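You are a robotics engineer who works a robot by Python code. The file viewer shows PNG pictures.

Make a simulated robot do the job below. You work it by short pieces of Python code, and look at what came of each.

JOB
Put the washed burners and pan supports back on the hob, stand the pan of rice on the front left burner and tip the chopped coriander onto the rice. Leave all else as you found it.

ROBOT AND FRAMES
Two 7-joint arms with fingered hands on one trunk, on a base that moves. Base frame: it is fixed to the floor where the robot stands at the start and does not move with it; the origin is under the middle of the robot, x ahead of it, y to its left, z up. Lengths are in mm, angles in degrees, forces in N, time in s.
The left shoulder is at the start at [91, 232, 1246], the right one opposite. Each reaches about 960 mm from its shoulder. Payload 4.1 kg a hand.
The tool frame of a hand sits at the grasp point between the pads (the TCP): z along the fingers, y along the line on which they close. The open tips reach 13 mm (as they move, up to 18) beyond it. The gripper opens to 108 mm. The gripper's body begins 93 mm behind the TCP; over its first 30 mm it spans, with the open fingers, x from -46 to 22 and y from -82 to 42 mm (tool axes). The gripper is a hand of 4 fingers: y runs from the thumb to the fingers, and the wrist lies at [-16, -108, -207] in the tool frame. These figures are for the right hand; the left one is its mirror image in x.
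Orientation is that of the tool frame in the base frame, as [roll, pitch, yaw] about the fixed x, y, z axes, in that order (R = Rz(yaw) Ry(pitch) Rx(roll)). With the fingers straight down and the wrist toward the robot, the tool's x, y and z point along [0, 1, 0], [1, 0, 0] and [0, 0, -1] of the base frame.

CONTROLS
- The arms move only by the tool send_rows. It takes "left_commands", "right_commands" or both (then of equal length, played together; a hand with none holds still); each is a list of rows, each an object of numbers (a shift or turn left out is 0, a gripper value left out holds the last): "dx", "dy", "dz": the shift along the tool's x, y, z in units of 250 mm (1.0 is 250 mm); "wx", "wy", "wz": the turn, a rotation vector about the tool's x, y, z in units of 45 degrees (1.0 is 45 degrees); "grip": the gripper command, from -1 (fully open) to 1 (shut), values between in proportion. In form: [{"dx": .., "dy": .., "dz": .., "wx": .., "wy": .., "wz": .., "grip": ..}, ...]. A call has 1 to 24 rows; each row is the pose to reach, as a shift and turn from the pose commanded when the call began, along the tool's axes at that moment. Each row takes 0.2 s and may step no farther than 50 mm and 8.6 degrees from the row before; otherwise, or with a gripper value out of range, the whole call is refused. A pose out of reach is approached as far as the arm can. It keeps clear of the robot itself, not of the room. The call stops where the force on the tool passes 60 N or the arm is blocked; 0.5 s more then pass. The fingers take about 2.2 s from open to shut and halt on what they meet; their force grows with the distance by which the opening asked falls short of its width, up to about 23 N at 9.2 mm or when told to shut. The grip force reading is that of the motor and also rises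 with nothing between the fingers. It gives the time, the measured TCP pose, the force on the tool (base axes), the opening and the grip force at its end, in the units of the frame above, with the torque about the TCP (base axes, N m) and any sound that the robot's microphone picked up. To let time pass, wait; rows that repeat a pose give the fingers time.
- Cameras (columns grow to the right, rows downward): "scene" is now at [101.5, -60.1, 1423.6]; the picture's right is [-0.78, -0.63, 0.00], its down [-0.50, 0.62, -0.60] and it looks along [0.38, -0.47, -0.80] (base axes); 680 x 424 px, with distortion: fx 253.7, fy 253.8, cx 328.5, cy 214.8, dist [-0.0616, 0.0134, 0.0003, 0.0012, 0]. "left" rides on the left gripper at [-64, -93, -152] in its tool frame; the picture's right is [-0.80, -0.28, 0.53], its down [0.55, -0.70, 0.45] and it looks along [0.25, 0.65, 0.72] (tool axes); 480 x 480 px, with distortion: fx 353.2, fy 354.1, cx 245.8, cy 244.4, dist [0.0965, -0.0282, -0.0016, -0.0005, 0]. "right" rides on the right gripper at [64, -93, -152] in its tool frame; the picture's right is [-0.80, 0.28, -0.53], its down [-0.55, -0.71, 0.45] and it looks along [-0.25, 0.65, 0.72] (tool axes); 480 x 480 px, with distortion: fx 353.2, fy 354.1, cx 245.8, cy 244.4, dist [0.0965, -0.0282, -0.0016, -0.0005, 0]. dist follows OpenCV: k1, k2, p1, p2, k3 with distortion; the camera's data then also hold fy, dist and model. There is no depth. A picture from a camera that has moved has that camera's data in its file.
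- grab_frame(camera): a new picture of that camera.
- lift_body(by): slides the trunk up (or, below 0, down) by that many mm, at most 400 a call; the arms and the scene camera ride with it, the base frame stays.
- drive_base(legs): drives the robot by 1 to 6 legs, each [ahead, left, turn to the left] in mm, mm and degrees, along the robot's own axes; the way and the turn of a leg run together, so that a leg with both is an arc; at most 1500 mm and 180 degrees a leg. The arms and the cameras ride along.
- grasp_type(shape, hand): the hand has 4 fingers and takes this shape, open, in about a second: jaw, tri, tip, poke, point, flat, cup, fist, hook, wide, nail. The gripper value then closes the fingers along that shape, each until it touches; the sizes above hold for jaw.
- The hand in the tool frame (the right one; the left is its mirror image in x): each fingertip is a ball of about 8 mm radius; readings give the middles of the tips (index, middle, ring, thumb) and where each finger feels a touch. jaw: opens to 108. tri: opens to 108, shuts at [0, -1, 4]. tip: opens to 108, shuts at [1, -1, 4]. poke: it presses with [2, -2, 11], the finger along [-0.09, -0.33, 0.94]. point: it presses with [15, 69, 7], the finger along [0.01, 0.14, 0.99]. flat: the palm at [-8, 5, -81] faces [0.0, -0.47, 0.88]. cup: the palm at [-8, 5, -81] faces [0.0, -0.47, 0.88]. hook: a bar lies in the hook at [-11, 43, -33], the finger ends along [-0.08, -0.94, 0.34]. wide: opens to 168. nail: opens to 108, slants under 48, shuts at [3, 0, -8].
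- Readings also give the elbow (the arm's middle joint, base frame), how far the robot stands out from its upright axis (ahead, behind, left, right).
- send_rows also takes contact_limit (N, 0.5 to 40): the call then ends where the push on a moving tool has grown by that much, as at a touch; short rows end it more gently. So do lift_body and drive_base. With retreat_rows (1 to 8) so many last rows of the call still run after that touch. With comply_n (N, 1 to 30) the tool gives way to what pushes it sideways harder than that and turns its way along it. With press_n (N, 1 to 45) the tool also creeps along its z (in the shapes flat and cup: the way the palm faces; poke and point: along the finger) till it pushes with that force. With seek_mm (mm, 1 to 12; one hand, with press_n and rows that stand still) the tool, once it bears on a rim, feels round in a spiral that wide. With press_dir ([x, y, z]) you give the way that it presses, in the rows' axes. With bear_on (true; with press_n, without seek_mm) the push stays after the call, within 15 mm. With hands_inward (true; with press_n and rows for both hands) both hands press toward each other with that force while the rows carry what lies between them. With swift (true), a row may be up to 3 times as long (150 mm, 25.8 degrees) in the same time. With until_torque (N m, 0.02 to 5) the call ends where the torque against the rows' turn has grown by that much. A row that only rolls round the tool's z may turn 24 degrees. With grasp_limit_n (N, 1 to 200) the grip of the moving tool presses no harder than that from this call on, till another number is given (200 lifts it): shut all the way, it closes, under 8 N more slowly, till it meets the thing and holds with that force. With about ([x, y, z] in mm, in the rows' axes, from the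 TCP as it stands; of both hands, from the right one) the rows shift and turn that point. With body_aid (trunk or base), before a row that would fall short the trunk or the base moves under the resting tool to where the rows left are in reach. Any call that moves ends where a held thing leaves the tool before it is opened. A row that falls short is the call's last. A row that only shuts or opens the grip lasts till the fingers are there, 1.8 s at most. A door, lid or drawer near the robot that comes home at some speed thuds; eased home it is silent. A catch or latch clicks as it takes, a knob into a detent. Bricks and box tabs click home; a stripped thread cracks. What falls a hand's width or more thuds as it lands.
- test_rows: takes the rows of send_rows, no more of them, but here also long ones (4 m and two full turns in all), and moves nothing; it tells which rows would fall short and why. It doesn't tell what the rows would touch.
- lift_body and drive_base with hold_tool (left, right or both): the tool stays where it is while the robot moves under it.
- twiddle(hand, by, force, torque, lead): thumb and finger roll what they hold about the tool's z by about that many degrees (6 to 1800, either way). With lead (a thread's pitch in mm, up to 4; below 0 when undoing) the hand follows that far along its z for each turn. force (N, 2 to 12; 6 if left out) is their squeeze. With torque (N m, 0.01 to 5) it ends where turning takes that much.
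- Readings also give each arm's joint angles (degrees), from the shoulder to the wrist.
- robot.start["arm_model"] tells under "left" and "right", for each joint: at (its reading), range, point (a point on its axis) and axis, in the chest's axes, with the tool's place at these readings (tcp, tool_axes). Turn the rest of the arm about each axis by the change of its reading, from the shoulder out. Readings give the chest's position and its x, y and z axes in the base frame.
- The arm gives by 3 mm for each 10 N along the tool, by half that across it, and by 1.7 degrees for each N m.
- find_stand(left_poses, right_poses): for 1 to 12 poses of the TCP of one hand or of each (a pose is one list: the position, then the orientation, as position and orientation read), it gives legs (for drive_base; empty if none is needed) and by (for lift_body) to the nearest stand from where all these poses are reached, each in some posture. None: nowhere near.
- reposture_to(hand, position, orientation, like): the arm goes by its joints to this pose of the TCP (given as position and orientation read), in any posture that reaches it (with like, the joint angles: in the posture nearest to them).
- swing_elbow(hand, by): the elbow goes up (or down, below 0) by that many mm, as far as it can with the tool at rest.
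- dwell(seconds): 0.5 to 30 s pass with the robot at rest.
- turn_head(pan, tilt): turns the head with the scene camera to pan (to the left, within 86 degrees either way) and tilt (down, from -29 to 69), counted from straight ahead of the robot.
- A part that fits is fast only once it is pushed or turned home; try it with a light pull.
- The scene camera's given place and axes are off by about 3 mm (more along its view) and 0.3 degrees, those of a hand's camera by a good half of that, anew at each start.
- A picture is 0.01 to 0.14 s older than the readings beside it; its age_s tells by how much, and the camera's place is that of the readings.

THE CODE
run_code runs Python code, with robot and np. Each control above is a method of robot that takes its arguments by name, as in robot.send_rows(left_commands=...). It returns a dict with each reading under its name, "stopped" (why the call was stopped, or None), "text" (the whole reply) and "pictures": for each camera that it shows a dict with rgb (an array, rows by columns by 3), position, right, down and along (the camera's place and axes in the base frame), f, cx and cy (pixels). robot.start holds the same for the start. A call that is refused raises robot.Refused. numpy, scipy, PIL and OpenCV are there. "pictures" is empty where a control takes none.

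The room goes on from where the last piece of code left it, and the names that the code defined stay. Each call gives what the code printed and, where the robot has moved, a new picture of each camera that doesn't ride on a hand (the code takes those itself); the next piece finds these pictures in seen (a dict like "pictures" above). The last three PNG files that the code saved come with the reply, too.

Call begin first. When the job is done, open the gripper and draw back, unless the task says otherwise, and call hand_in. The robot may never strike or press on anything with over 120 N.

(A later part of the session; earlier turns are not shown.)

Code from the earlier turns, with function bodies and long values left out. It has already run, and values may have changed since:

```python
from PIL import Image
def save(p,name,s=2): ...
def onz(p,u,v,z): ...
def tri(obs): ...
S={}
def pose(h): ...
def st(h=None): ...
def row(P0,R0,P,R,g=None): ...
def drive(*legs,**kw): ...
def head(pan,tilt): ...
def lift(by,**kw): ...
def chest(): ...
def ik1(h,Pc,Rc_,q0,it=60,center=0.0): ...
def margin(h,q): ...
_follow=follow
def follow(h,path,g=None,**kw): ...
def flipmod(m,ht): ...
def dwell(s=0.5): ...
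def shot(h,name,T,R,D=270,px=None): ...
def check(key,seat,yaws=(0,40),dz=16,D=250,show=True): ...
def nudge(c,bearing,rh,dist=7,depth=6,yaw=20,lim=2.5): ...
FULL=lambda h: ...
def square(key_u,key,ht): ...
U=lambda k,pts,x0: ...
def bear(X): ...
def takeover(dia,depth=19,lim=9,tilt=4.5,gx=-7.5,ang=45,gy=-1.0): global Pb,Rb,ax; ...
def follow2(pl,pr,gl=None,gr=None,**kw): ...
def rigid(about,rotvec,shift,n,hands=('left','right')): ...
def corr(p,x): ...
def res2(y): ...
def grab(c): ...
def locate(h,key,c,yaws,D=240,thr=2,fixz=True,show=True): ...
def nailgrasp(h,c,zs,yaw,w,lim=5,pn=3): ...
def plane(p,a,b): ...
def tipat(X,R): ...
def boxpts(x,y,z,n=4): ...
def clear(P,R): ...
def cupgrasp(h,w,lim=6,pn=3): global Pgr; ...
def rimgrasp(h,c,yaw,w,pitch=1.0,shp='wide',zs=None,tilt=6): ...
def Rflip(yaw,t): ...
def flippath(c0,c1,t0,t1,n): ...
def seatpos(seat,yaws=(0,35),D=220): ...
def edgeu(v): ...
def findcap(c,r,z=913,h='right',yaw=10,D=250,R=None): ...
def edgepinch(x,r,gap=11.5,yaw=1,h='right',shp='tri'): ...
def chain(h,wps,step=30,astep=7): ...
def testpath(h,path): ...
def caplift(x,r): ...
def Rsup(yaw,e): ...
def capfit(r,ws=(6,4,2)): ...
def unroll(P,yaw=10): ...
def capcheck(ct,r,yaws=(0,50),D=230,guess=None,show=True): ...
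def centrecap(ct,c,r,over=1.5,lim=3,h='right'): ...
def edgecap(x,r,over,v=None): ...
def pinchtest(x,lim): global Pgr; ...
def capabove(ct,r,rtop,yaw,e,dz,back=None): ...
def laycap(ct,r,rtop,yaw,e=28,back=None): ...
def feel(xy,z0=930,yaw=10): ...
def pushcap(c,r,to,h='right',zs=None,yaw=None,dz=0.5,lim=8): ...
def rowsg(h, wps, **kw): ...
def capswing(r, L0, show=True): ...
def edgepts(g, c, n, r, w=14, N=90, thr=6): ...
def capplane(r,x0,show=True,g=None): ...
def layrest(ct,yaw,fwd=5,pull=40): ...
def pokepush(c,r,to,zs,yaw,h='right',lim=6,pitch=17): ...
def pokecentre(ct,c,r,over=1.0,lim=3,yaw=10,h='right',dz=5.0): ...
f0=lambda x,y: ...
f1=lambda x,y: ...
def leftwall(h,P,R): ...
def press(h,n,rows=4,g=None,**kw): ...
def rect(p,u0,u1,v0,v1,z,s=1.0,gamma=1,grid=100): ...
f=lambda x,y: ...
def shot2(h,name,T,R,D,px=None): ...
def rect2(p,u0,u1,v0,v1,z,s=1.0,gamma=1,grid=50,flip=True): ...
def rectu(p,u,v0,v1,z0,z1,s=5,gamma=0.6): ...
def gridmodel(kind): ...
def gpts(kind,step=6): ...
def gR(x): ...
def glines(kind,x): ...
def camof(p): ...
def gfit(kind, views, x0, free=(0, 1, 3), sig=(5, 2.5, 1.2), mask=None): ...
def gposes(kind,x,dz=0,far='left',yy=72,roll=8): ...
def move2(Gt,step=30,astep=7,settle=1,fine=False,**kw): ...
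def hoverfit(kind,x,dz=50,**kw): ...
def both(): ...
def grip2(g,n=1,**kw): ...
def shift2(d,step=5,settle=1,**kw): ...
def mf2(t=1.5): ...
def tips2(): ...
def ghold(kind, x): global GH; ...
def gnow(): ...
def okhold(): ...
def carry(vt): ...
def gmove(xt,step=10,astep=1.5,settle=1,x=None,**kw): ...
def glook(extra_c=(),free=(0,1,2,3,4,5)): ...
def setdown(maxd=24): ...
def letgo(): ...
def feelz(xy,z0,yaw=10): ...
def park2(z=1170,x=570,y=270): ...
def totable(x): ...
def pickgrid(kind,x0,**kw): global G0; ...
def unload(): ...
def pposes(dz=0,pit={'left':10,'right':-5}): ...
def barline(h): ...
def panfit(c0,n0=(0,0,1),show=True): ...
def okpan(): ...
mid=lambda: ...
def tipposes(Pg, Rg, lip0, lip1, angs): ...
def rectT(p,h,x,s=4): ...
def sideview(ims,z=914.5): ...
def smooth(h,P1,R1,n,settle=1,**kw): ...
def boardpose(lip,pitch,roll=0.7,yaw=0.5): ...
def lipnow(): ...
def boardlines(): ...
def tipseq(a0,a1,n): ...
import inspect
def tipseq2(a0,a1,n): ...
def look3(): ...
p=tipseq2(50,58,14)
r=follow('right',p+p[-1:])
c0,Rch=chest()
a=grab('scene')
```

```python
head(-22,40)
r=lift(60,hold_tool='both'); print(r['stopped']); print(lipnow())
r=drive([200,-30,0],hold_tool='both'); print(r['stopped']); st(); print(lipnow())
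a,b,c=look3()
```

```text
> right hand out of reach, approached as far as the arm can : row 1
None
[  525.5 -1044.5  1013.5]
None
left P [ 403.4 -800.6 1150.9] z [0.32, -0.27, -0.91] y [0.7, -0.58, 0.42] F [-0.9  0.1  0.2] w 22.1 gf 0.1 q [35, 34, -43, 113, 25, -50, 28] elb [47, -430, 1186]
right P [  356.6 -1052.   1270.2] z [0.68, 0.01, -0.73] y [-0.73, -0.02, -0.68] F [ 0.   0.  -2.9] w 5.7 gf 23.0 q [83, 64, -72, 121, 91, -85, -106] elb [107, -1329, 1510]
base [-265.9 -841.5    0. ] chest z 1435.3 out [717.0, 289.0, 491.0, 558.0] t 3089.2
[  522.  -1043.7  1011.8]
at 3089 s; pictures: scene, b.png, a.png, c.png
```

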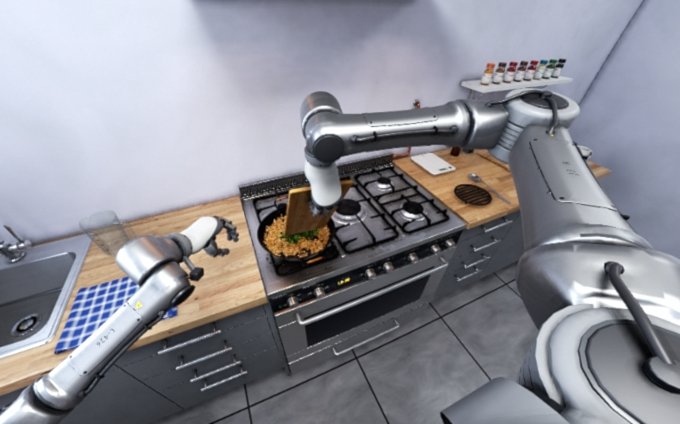

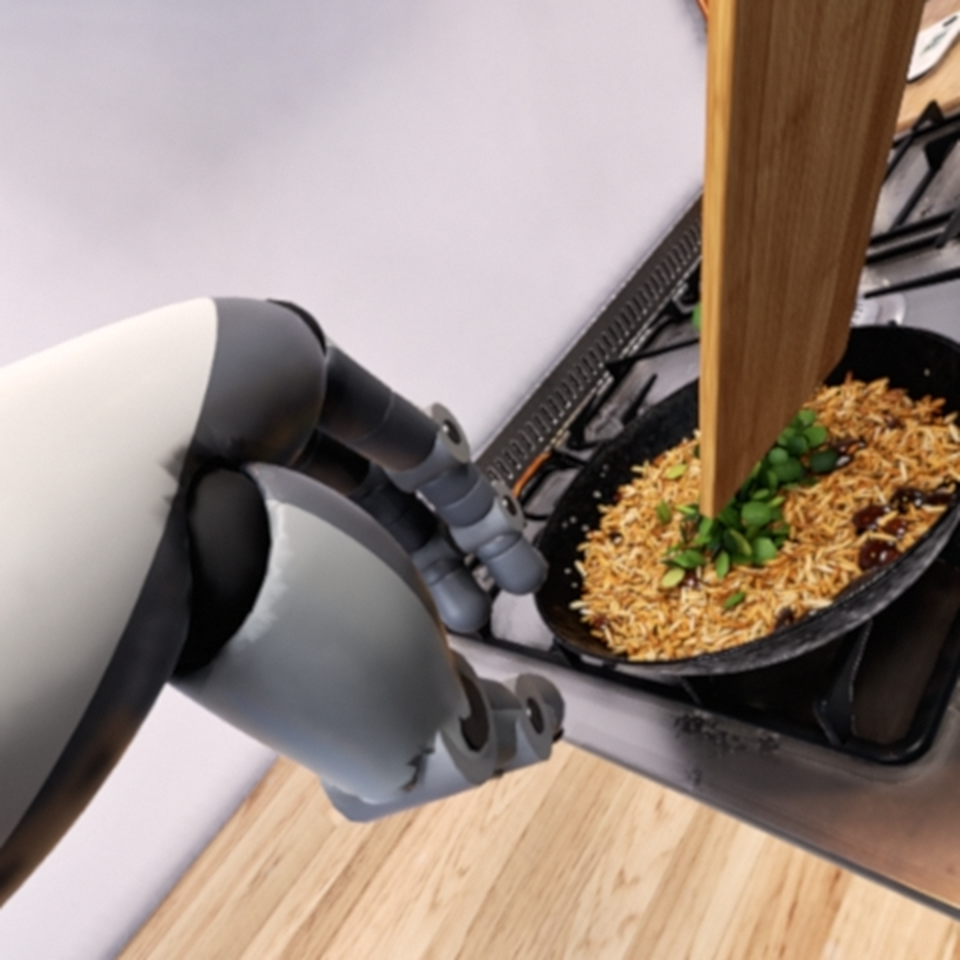

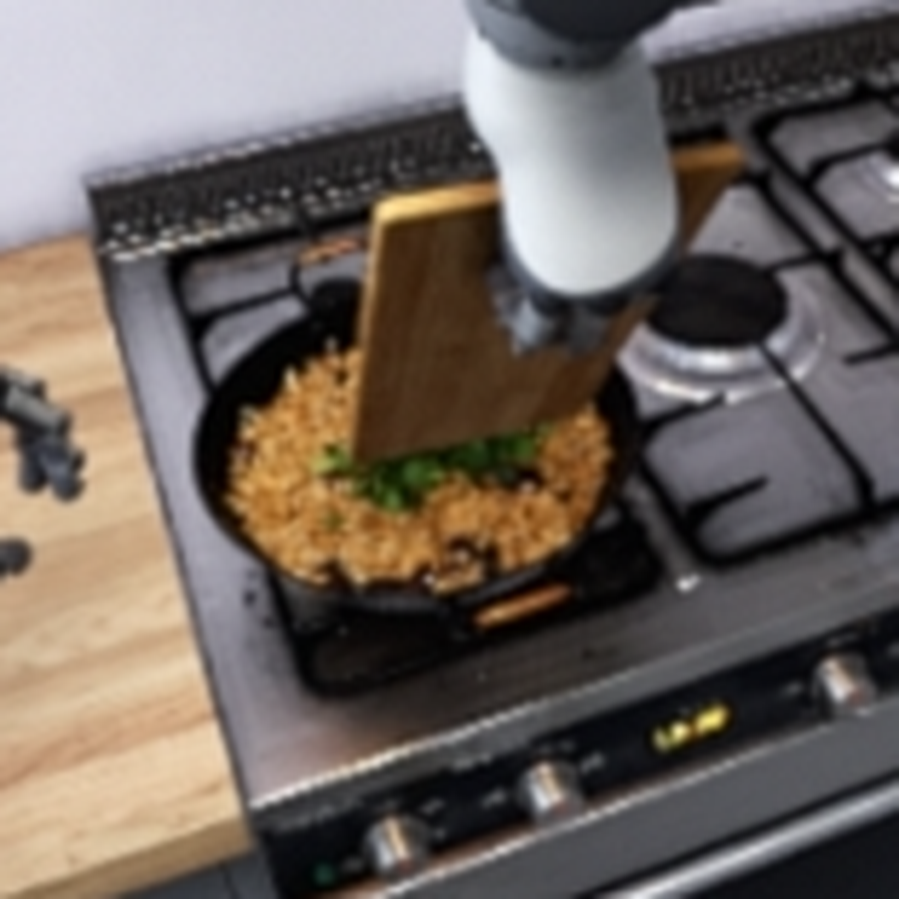

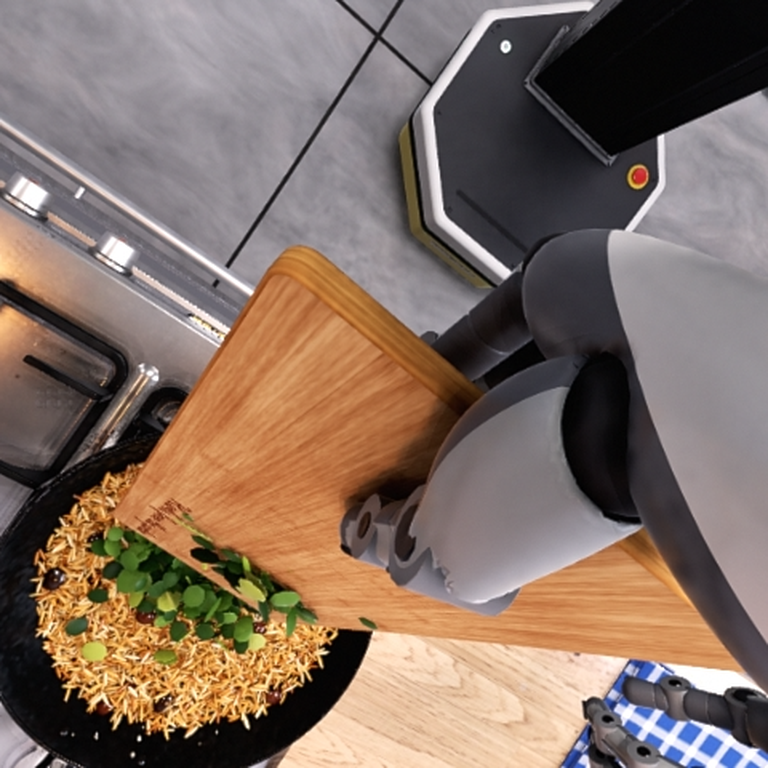

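```python
def tipseq3(a0,a1,n):
    return [boardpose([np.interp(a,[58,66],[524,552]),-1044,np.interp(a,[58,66],[1012,1014])],a,roll=np.interp(a,[58,70],[2.5,1.5])) for a in np.linspace(a0,a1,n+1)[1:]]
print(testpath('right',tipseq3(58,78,20)))
p=tipseq3(58,70,20)
r=follow('right',p+p[-1:]); print(r['stopped']); dwell(1.0); st('right'); print(lipnow())
a,b,c=look3()
```

```text
True
None
right P [  443.5 -1052.4  1300.7] z [0.52, 0.01, -0.85] y [-0.85, -0.04, -0.52] F [-0.1 -0.5 -3.8] w 5.2 gf 22.8 q [89, 51, -71, 89, 102, -98, -125] elb [159, -1256, 1513]
[  553.  -1045.4  1014.1]
at 3096 s; pictures: scene, b.png, a.png, c.png
```

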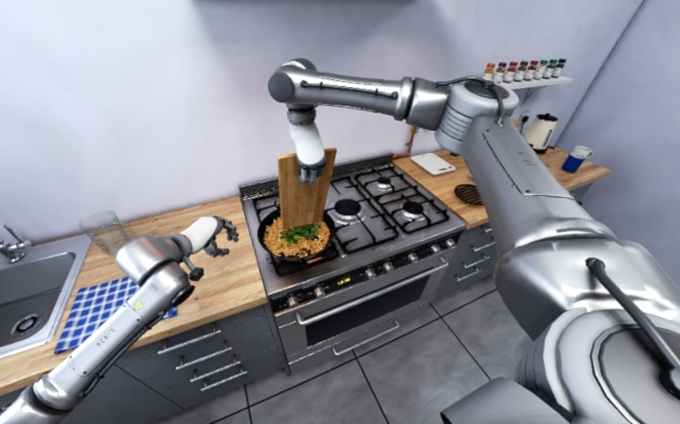

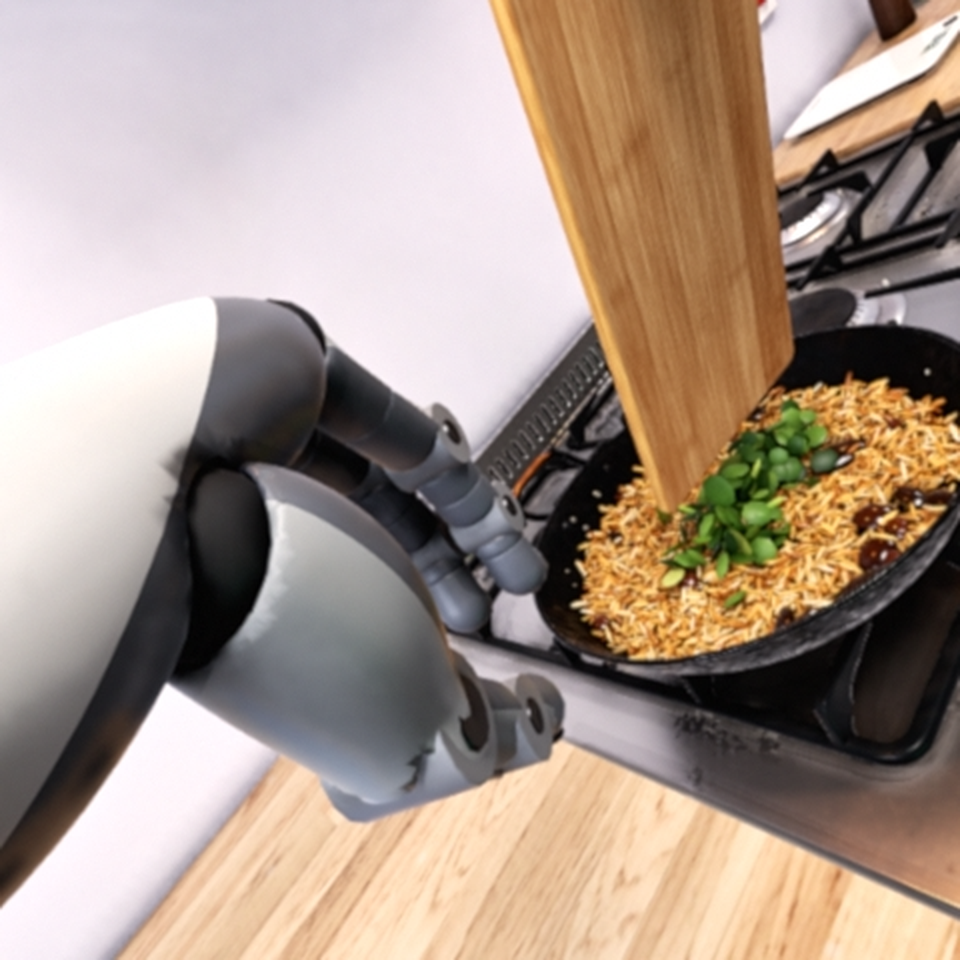

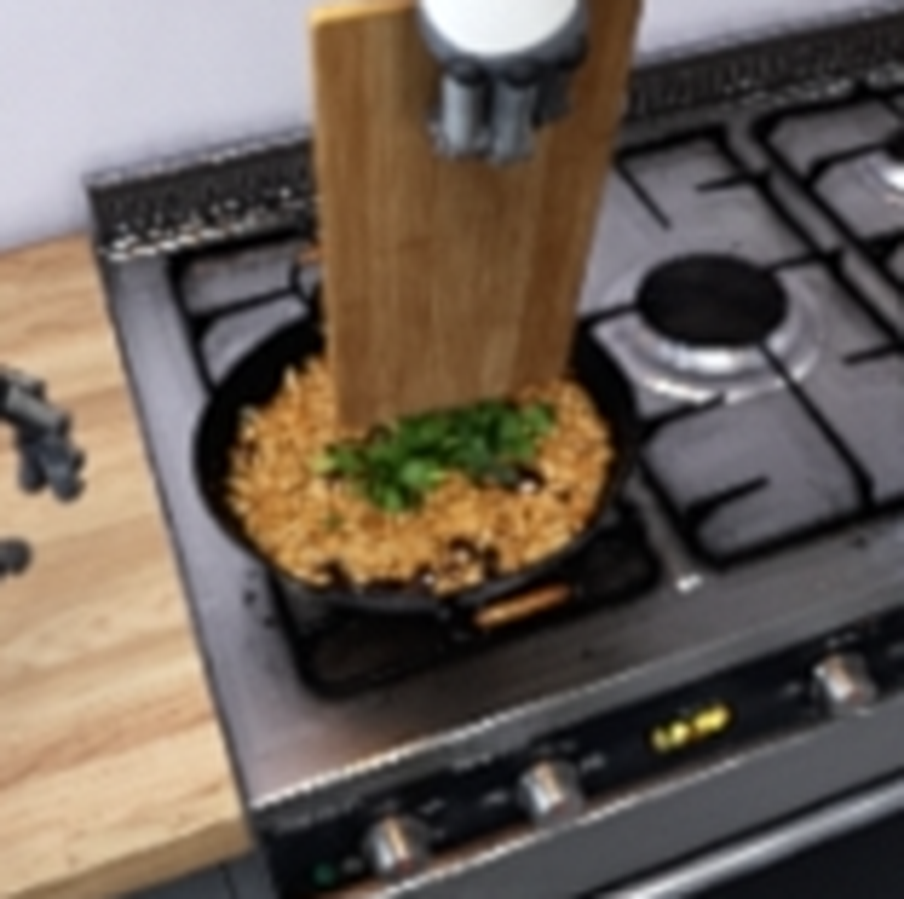

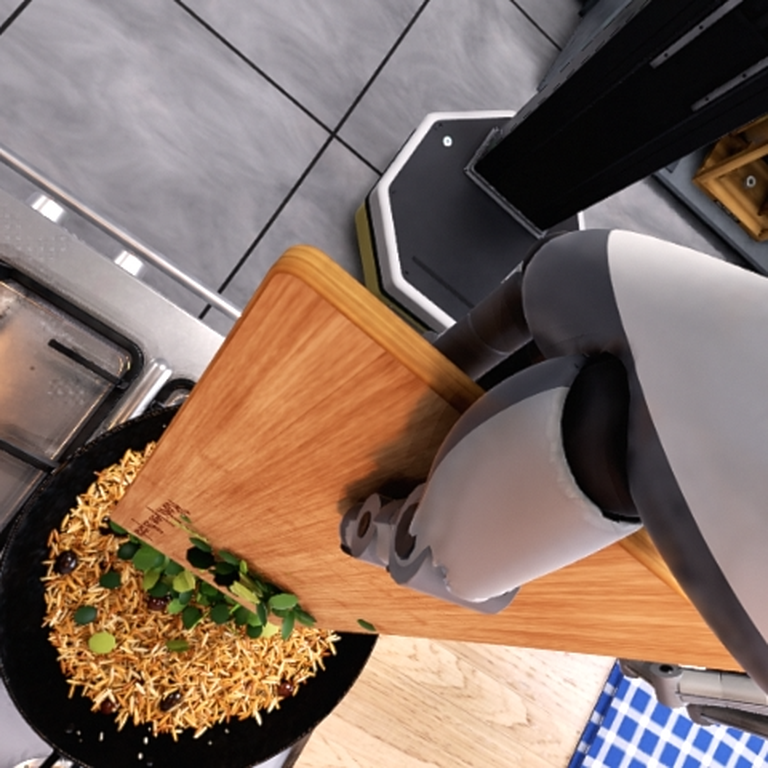

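```python
def tipseq4(a0,a1,n,u0=552,u1=545):
    return [boardpose([np.interp(a,[a0,a1],[u0,u1]),-1044,1014],a,roll=1.5) for a in np.linspace(a0,a1,n+1)[1:]]
for a1 in (82,80,78):
    p=tipseq4(70,a1,14)
    if testpath('right',p): break
print(a1)
r=follow('right',p+p[-1:]); print(r['stopped']); dwell(1.0); st('right'); print(lipnow())
a,b,c=look3()
def zoomR(c,fn='c.png'):
    Image.fromarray(c['rgb']).crop((20,270,260,480)).resize((1200,1050),Image.LANCZOS).save(fn)
zoomR(c)
```

```text
82
None
right P [  498.4 -1050.2  1318.5] z [0.33, 0.01, -0.94] y [-0.94, -0.04, -0.33] F [-0.4 -0.1 -3.2] w 5.2 gf 23.3 q [94, 34, -71, 48, 104, -112, -145] elb [197, -1139, 1517]
[  545.9 -1042.9  1015.4]
at 3101 s; pictures: scene, b.png, a.png, c.png
```

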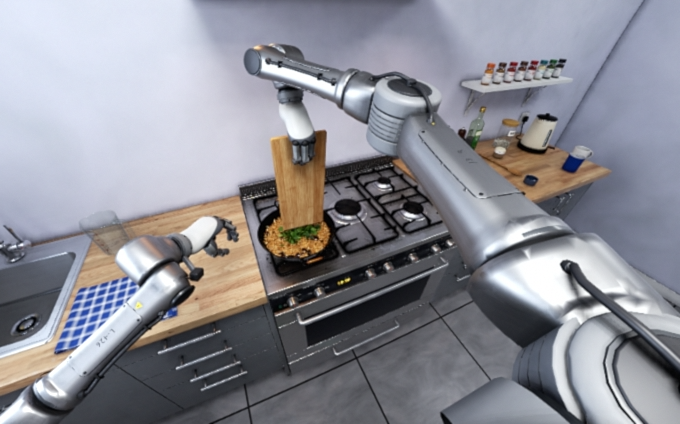

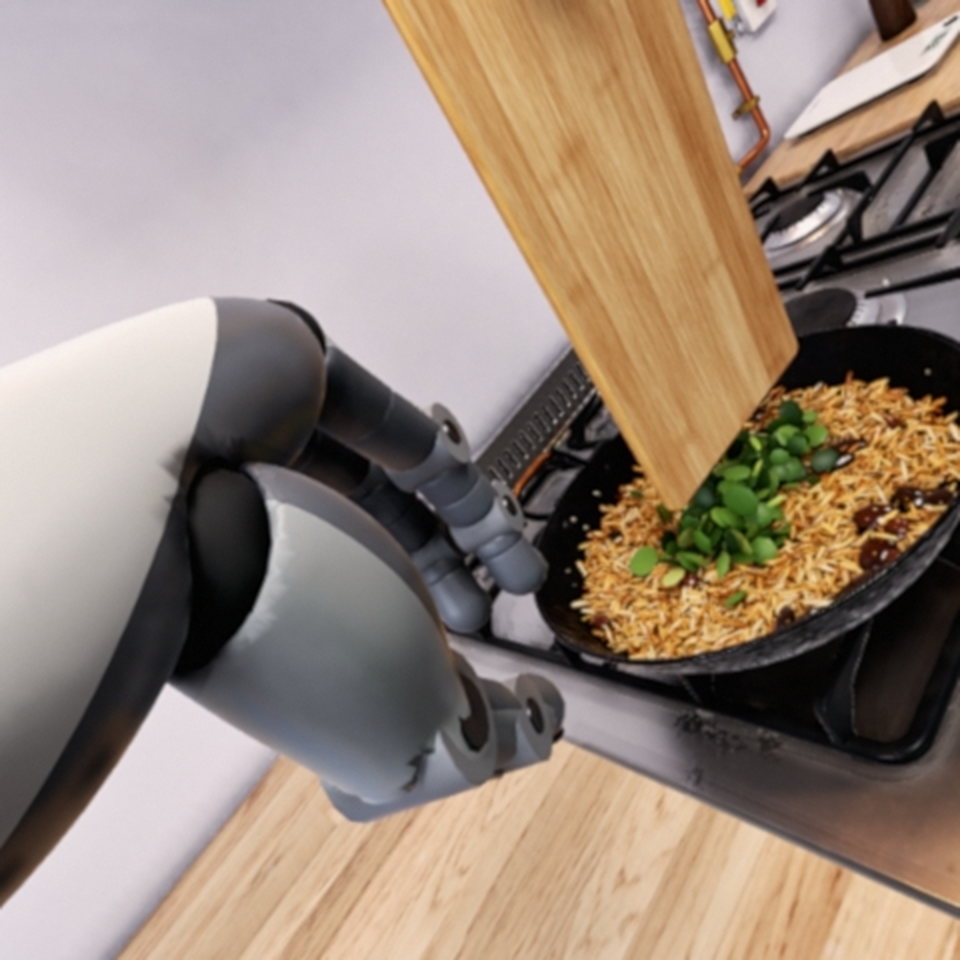

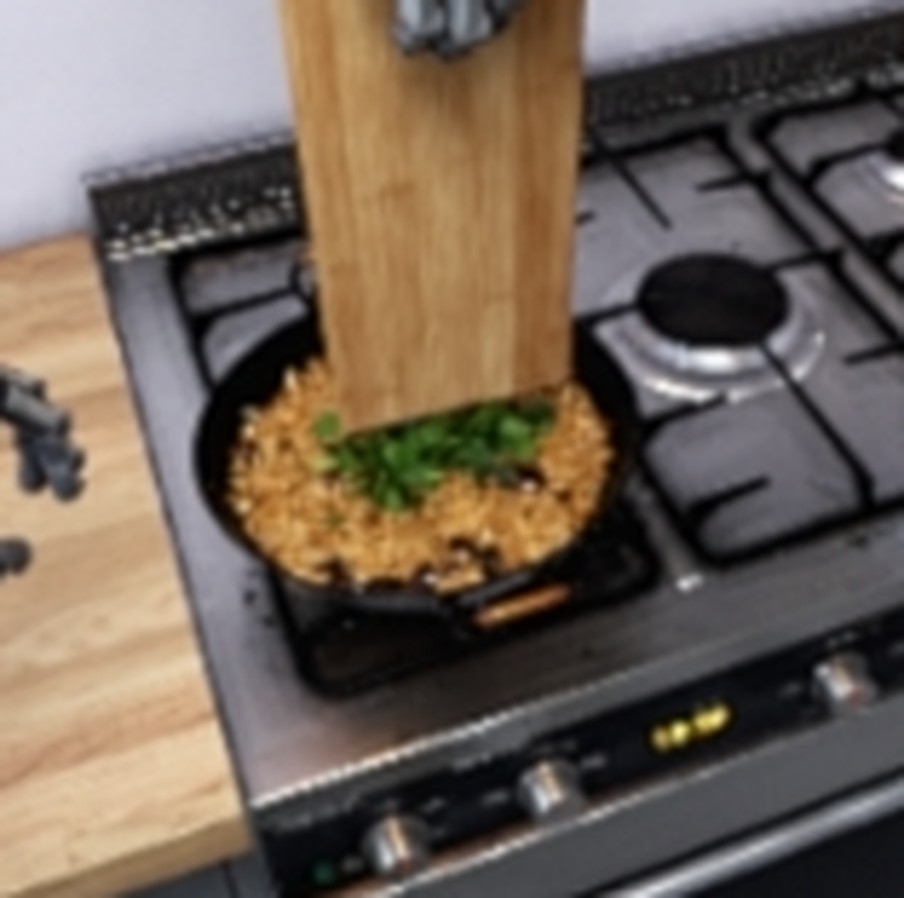

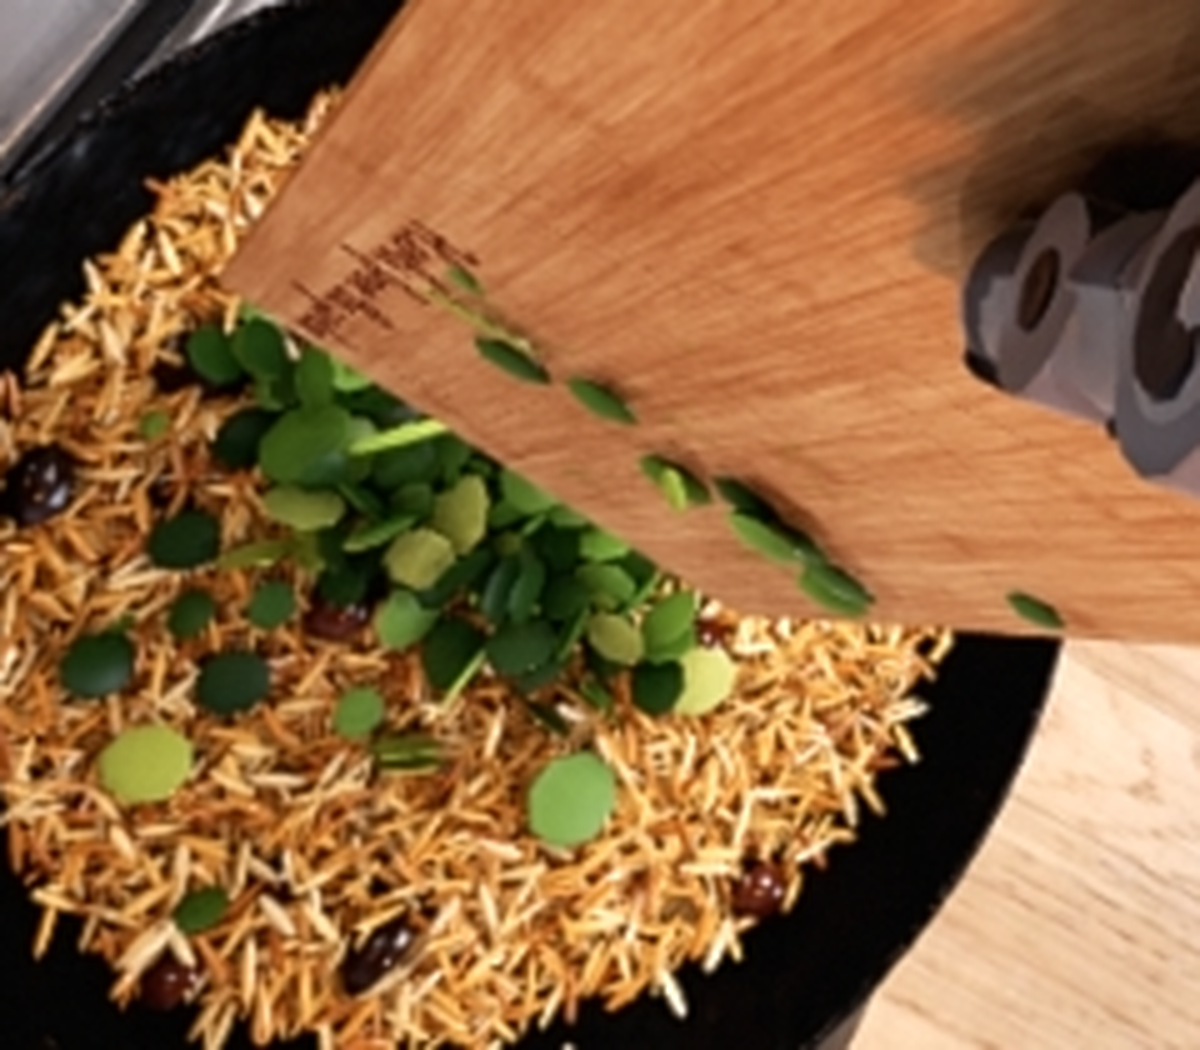

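```python
head(-18,0); a=grab('scene'); save(a,'a.png',2); print(a['position'])
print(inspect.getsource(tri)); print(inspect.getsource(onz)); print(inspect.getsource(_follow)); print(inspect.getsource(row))
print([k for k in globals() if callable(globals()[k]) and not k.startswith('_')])
```

```text
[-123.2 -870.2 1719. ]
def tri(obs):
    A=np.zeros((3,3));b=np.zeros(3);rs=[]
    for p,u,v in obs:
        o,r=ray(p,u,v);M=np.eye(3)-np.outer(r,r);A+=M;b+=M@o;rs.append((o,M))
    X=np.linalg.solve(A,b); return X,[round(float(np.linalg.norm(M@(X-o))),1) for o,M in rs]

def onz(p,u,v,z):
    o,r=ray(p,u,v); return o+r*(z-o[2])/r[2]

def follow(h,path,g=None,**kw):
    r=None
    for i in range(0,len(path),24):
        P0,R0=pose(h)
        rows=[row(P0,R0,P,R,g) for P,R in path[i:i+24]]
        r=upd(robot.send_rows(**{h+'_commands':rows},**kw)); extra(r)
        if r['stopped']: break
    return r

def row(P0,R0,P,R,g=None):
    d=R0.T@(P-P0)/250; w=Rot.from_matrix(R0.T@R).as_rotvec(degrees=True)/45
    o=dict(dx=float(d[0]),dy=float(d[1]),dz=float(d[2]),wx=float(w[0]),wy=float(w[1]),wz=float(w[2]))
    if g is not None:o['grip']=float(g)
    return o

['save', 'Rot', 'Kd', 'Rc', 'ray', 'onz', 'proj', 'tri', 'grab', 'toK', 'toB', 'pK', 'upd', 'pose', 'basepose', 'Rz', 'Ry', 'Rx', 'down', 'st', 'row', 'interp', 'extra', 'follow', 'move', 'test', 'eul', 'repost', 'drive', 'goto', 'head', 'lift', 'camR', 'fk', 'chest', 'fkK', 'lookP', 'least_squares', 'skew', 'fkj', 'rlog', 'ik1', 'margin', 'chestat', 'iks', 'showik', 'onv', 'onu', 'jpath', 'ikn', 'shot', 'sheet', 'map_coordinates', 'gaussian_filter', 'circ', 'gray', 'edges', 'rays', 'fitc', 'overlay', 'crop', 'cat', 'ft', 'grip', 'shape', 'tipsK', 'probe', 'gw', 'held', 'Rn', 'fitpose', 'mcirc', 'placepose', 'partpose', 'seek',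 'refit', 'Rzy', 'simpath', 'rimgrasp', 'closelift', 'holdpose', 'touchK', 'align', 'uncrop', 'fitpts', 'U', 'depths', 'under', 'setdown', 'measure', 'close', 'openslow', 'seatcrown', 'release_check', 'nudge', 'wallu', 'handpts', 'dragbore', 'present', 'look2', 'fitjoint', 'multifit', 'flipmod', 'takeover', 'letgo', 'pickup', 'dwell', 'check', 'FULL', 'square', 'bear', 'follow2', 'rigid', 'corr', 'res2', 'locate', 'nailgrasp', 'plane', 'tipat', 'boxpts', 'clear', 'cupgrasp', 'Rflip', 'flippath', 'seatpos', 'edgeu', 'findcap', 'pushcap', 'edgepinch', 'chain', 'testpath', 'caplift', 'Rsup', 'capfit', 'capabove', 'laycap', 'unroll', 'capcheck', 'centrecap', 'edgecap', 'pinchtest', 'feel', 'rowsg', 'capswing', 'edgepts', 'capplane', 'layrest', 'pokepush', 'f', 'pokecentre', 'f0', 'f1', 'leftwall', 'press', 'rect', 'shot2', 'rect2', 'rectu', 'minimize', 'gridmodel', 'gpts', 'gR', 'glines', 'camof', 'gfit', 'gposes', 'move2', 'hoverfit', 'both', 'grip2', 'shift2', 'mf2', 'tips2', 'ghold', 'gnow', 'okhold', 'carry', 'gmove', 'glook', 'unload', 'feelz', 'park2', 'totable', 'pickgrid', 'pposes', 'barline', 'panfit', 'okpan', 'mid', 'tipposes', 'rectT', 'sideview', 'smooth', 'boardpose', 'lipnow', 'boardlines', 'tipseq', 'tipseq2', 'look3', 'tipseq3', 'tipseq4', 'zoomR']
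at 3103 s; pictures: scene, a.png
```

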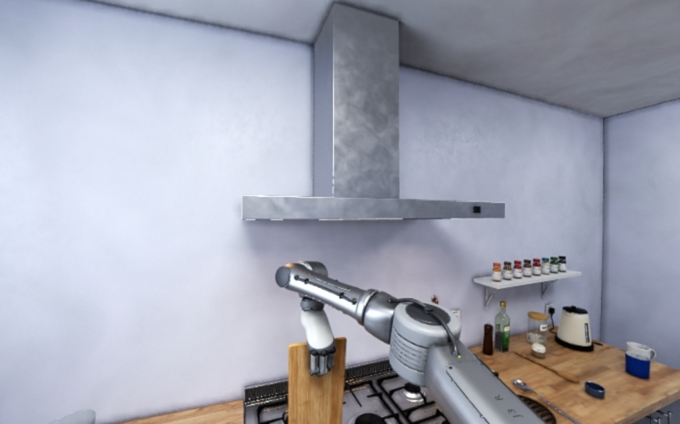

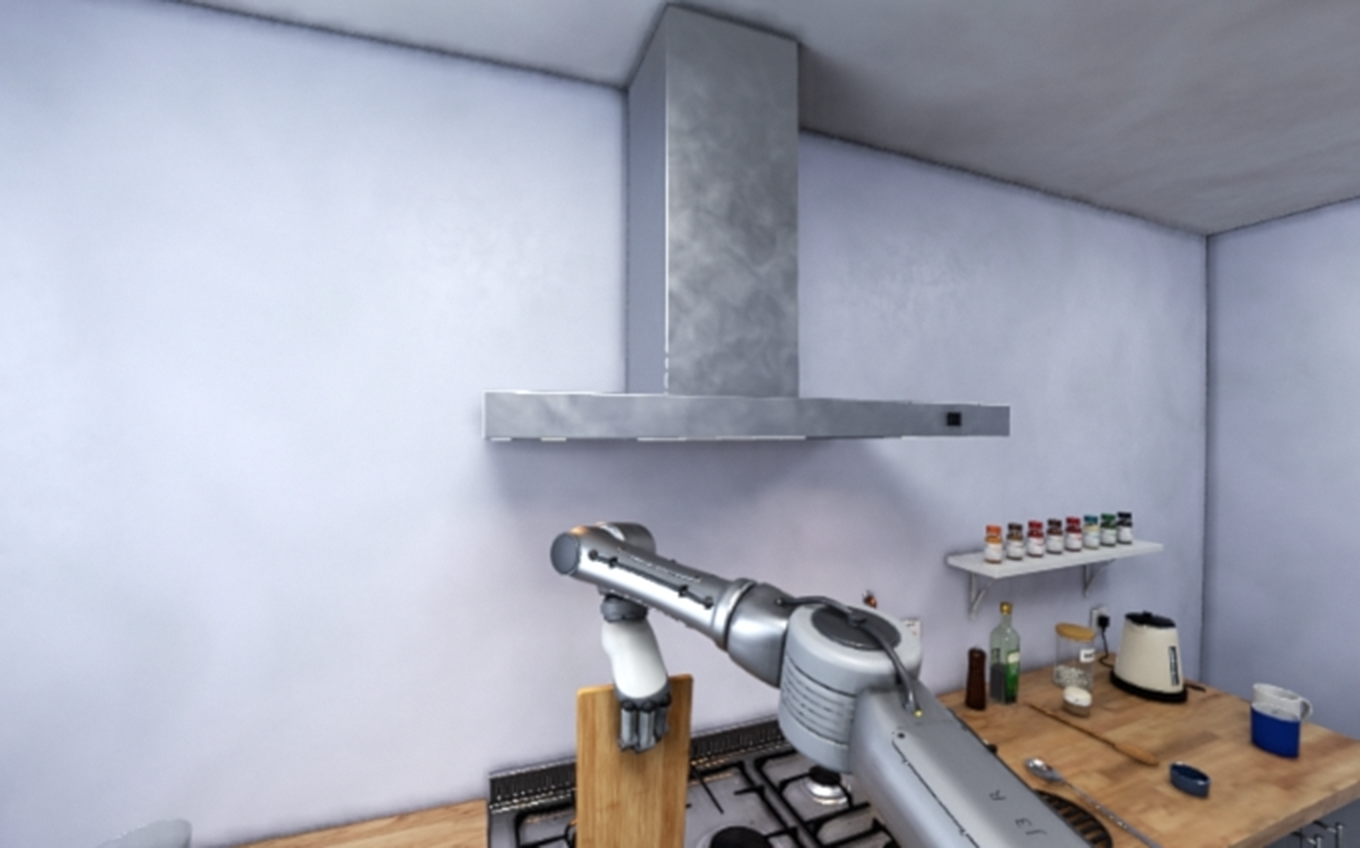

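```python
head(-26,42)
r=drive([80,0,0],hold_tool='both'); print(r['stopped']); st(); print(lipnow())
for a1 in (94,92,90,88,86):
    p=tipseq4(82,a1,12,546,540)
    if testpath('right',p): break
print(a1)
r=follow('right',p+p[-1:]); print(r['stopped']); dwell(1.0); st('right'); print(lipnow())
a,b,c=look3(); zoomR(c)
```

```text
None
left P [ 404.8 -800.6 1153.5] z [0.32, -0.27, -0.91] y [0.7, -0.58, 0.42] F [-0.3 -0.8 -0.3] w 22.1 gf 0.0 q [27, 35, -44, 126, 18, -57, 32] elb [83, -415, 1162]
right P [  496.  -1051.4  1317.1] z [0.33, 0.01, -0.94] y [-0.94, -0.04, -0.33] F [ 0.3  0.4 -3.3] w 4.9 gf 22.7 q [91, 48, -71, 81, 113, -107, -127] elb [245, -1235, 1528]
base [-188.  -845.1    0. ] chest z 1435.7 out [776.0, 289.0, 507.0, 464.0] t 3106.9
[  543.4 -1044.1  1014. ]
right hand would fall short: row 11, 12 (row 11: joint 6 at its end (1 is at the shoulder); short by 4.0 mm and 1.0 degrees; no clear posture reaches the last pose from here; it does with the base 100.0 mm ahead and 0.0 to the left; it does with the tool turned by [11.0, -28.0, 0.0] degrees about the base axes; with body_aid the
92
None
right P [  548.2 -1049.7  1321. ] z [0.16, 0.01, -0.99] y [-0.99, -0.04, -0.16] F [ 1.1 -0.7 -3.5] w 5.4 gf 23.3 q [104, 28, -102, 36, 132, -114, -156] elb [277, -1088, 1553]
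[  541.7 -1042.5  1014.3]
at 3112 s; pictures: scene, b.png, a.png, c.png
```

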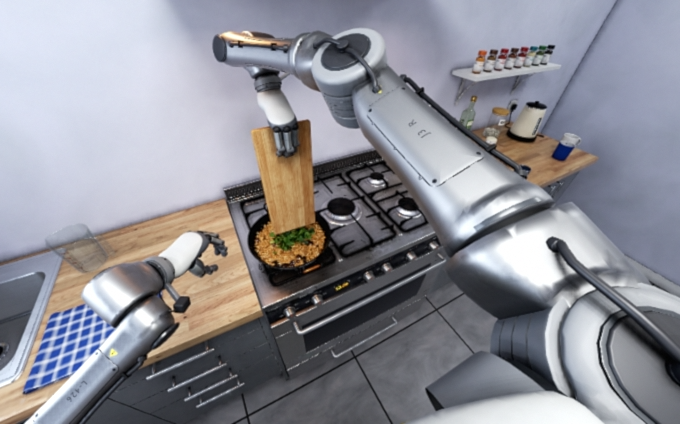

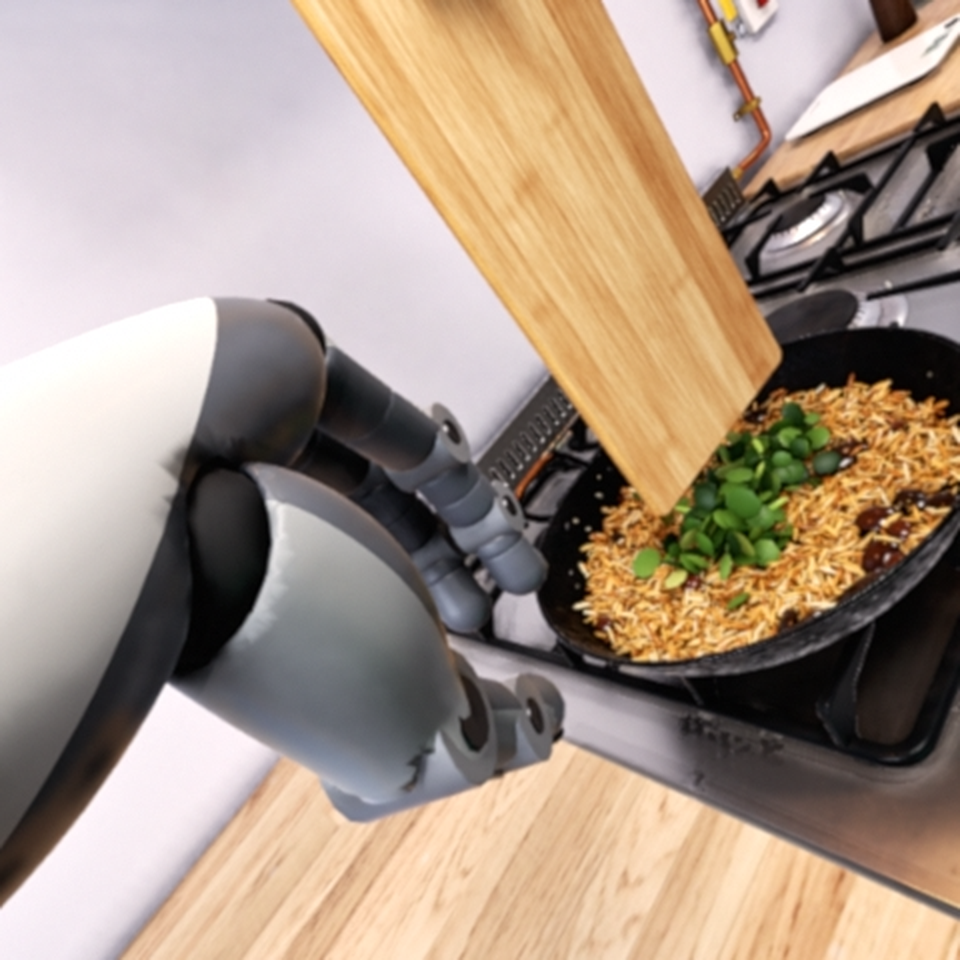

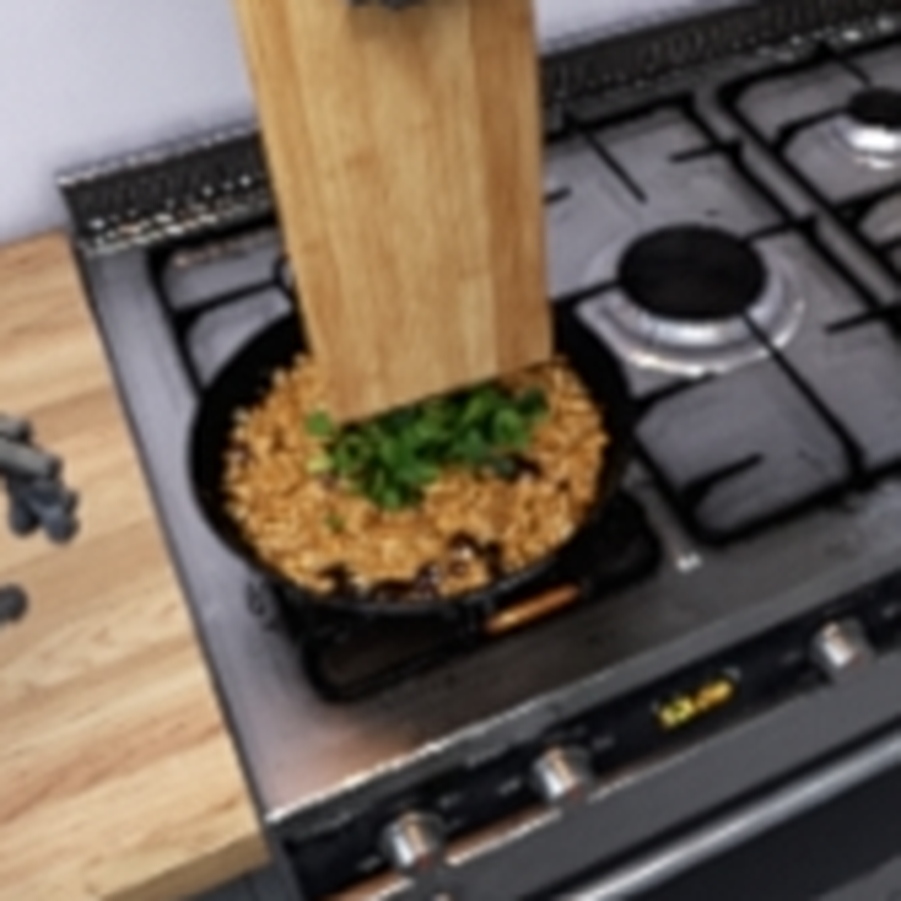

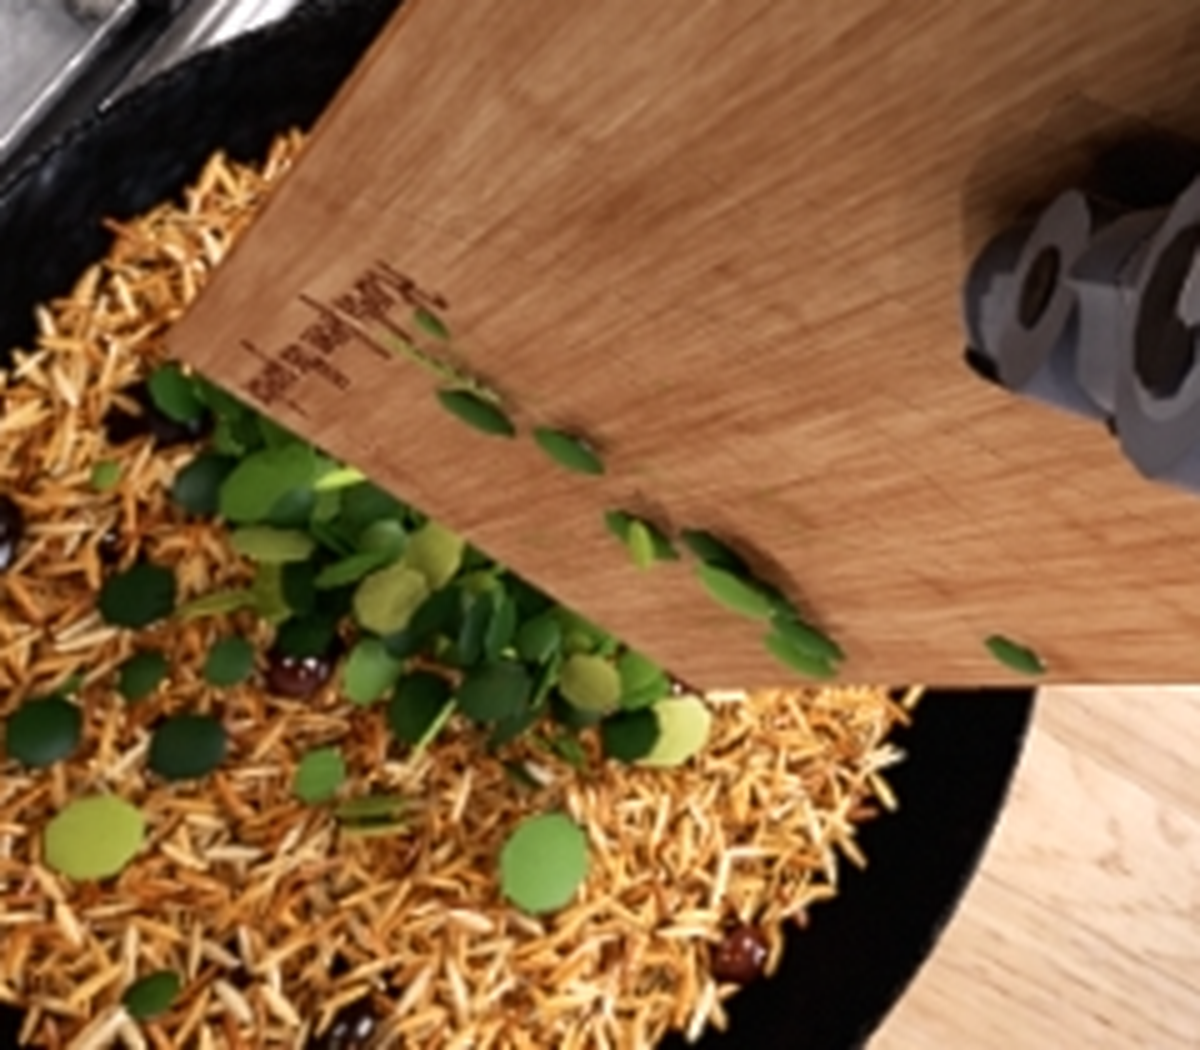

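```python
p=tipseq4(92,82,10,541,540)
r=follow('right',p+p[-1:]); dwell(0.5)
P,R=pose('right'); up=np.array([-0.1,0,1.0])
path=[]
for k in range(4): path+=[(P+up*38,R),(P,R)]
path+=[(P,R)]*2
print(testpath('right',path))
r=follow('right',path,swift=True); print(r['stopped']); dwell(0.8); st('right'); print(lipnow())
a,b,c=look3(); zoomR(c)
```

```text
True
None
right P [  493.9 -1052.3  1319.3] z [0.33, 0.01, -0.94] y [-0.94, -0.03, -0.33] F [ 0.6  0.5 -2.7] w 5.4 gf 23.8 q [112, 47, -107, 79, 134, -90, -139] elb [226, -1194, 1628]
[  539.9 -1046.   1015.9]
at 3120 s; pictures: scene, b.png, a.png, c.png
```

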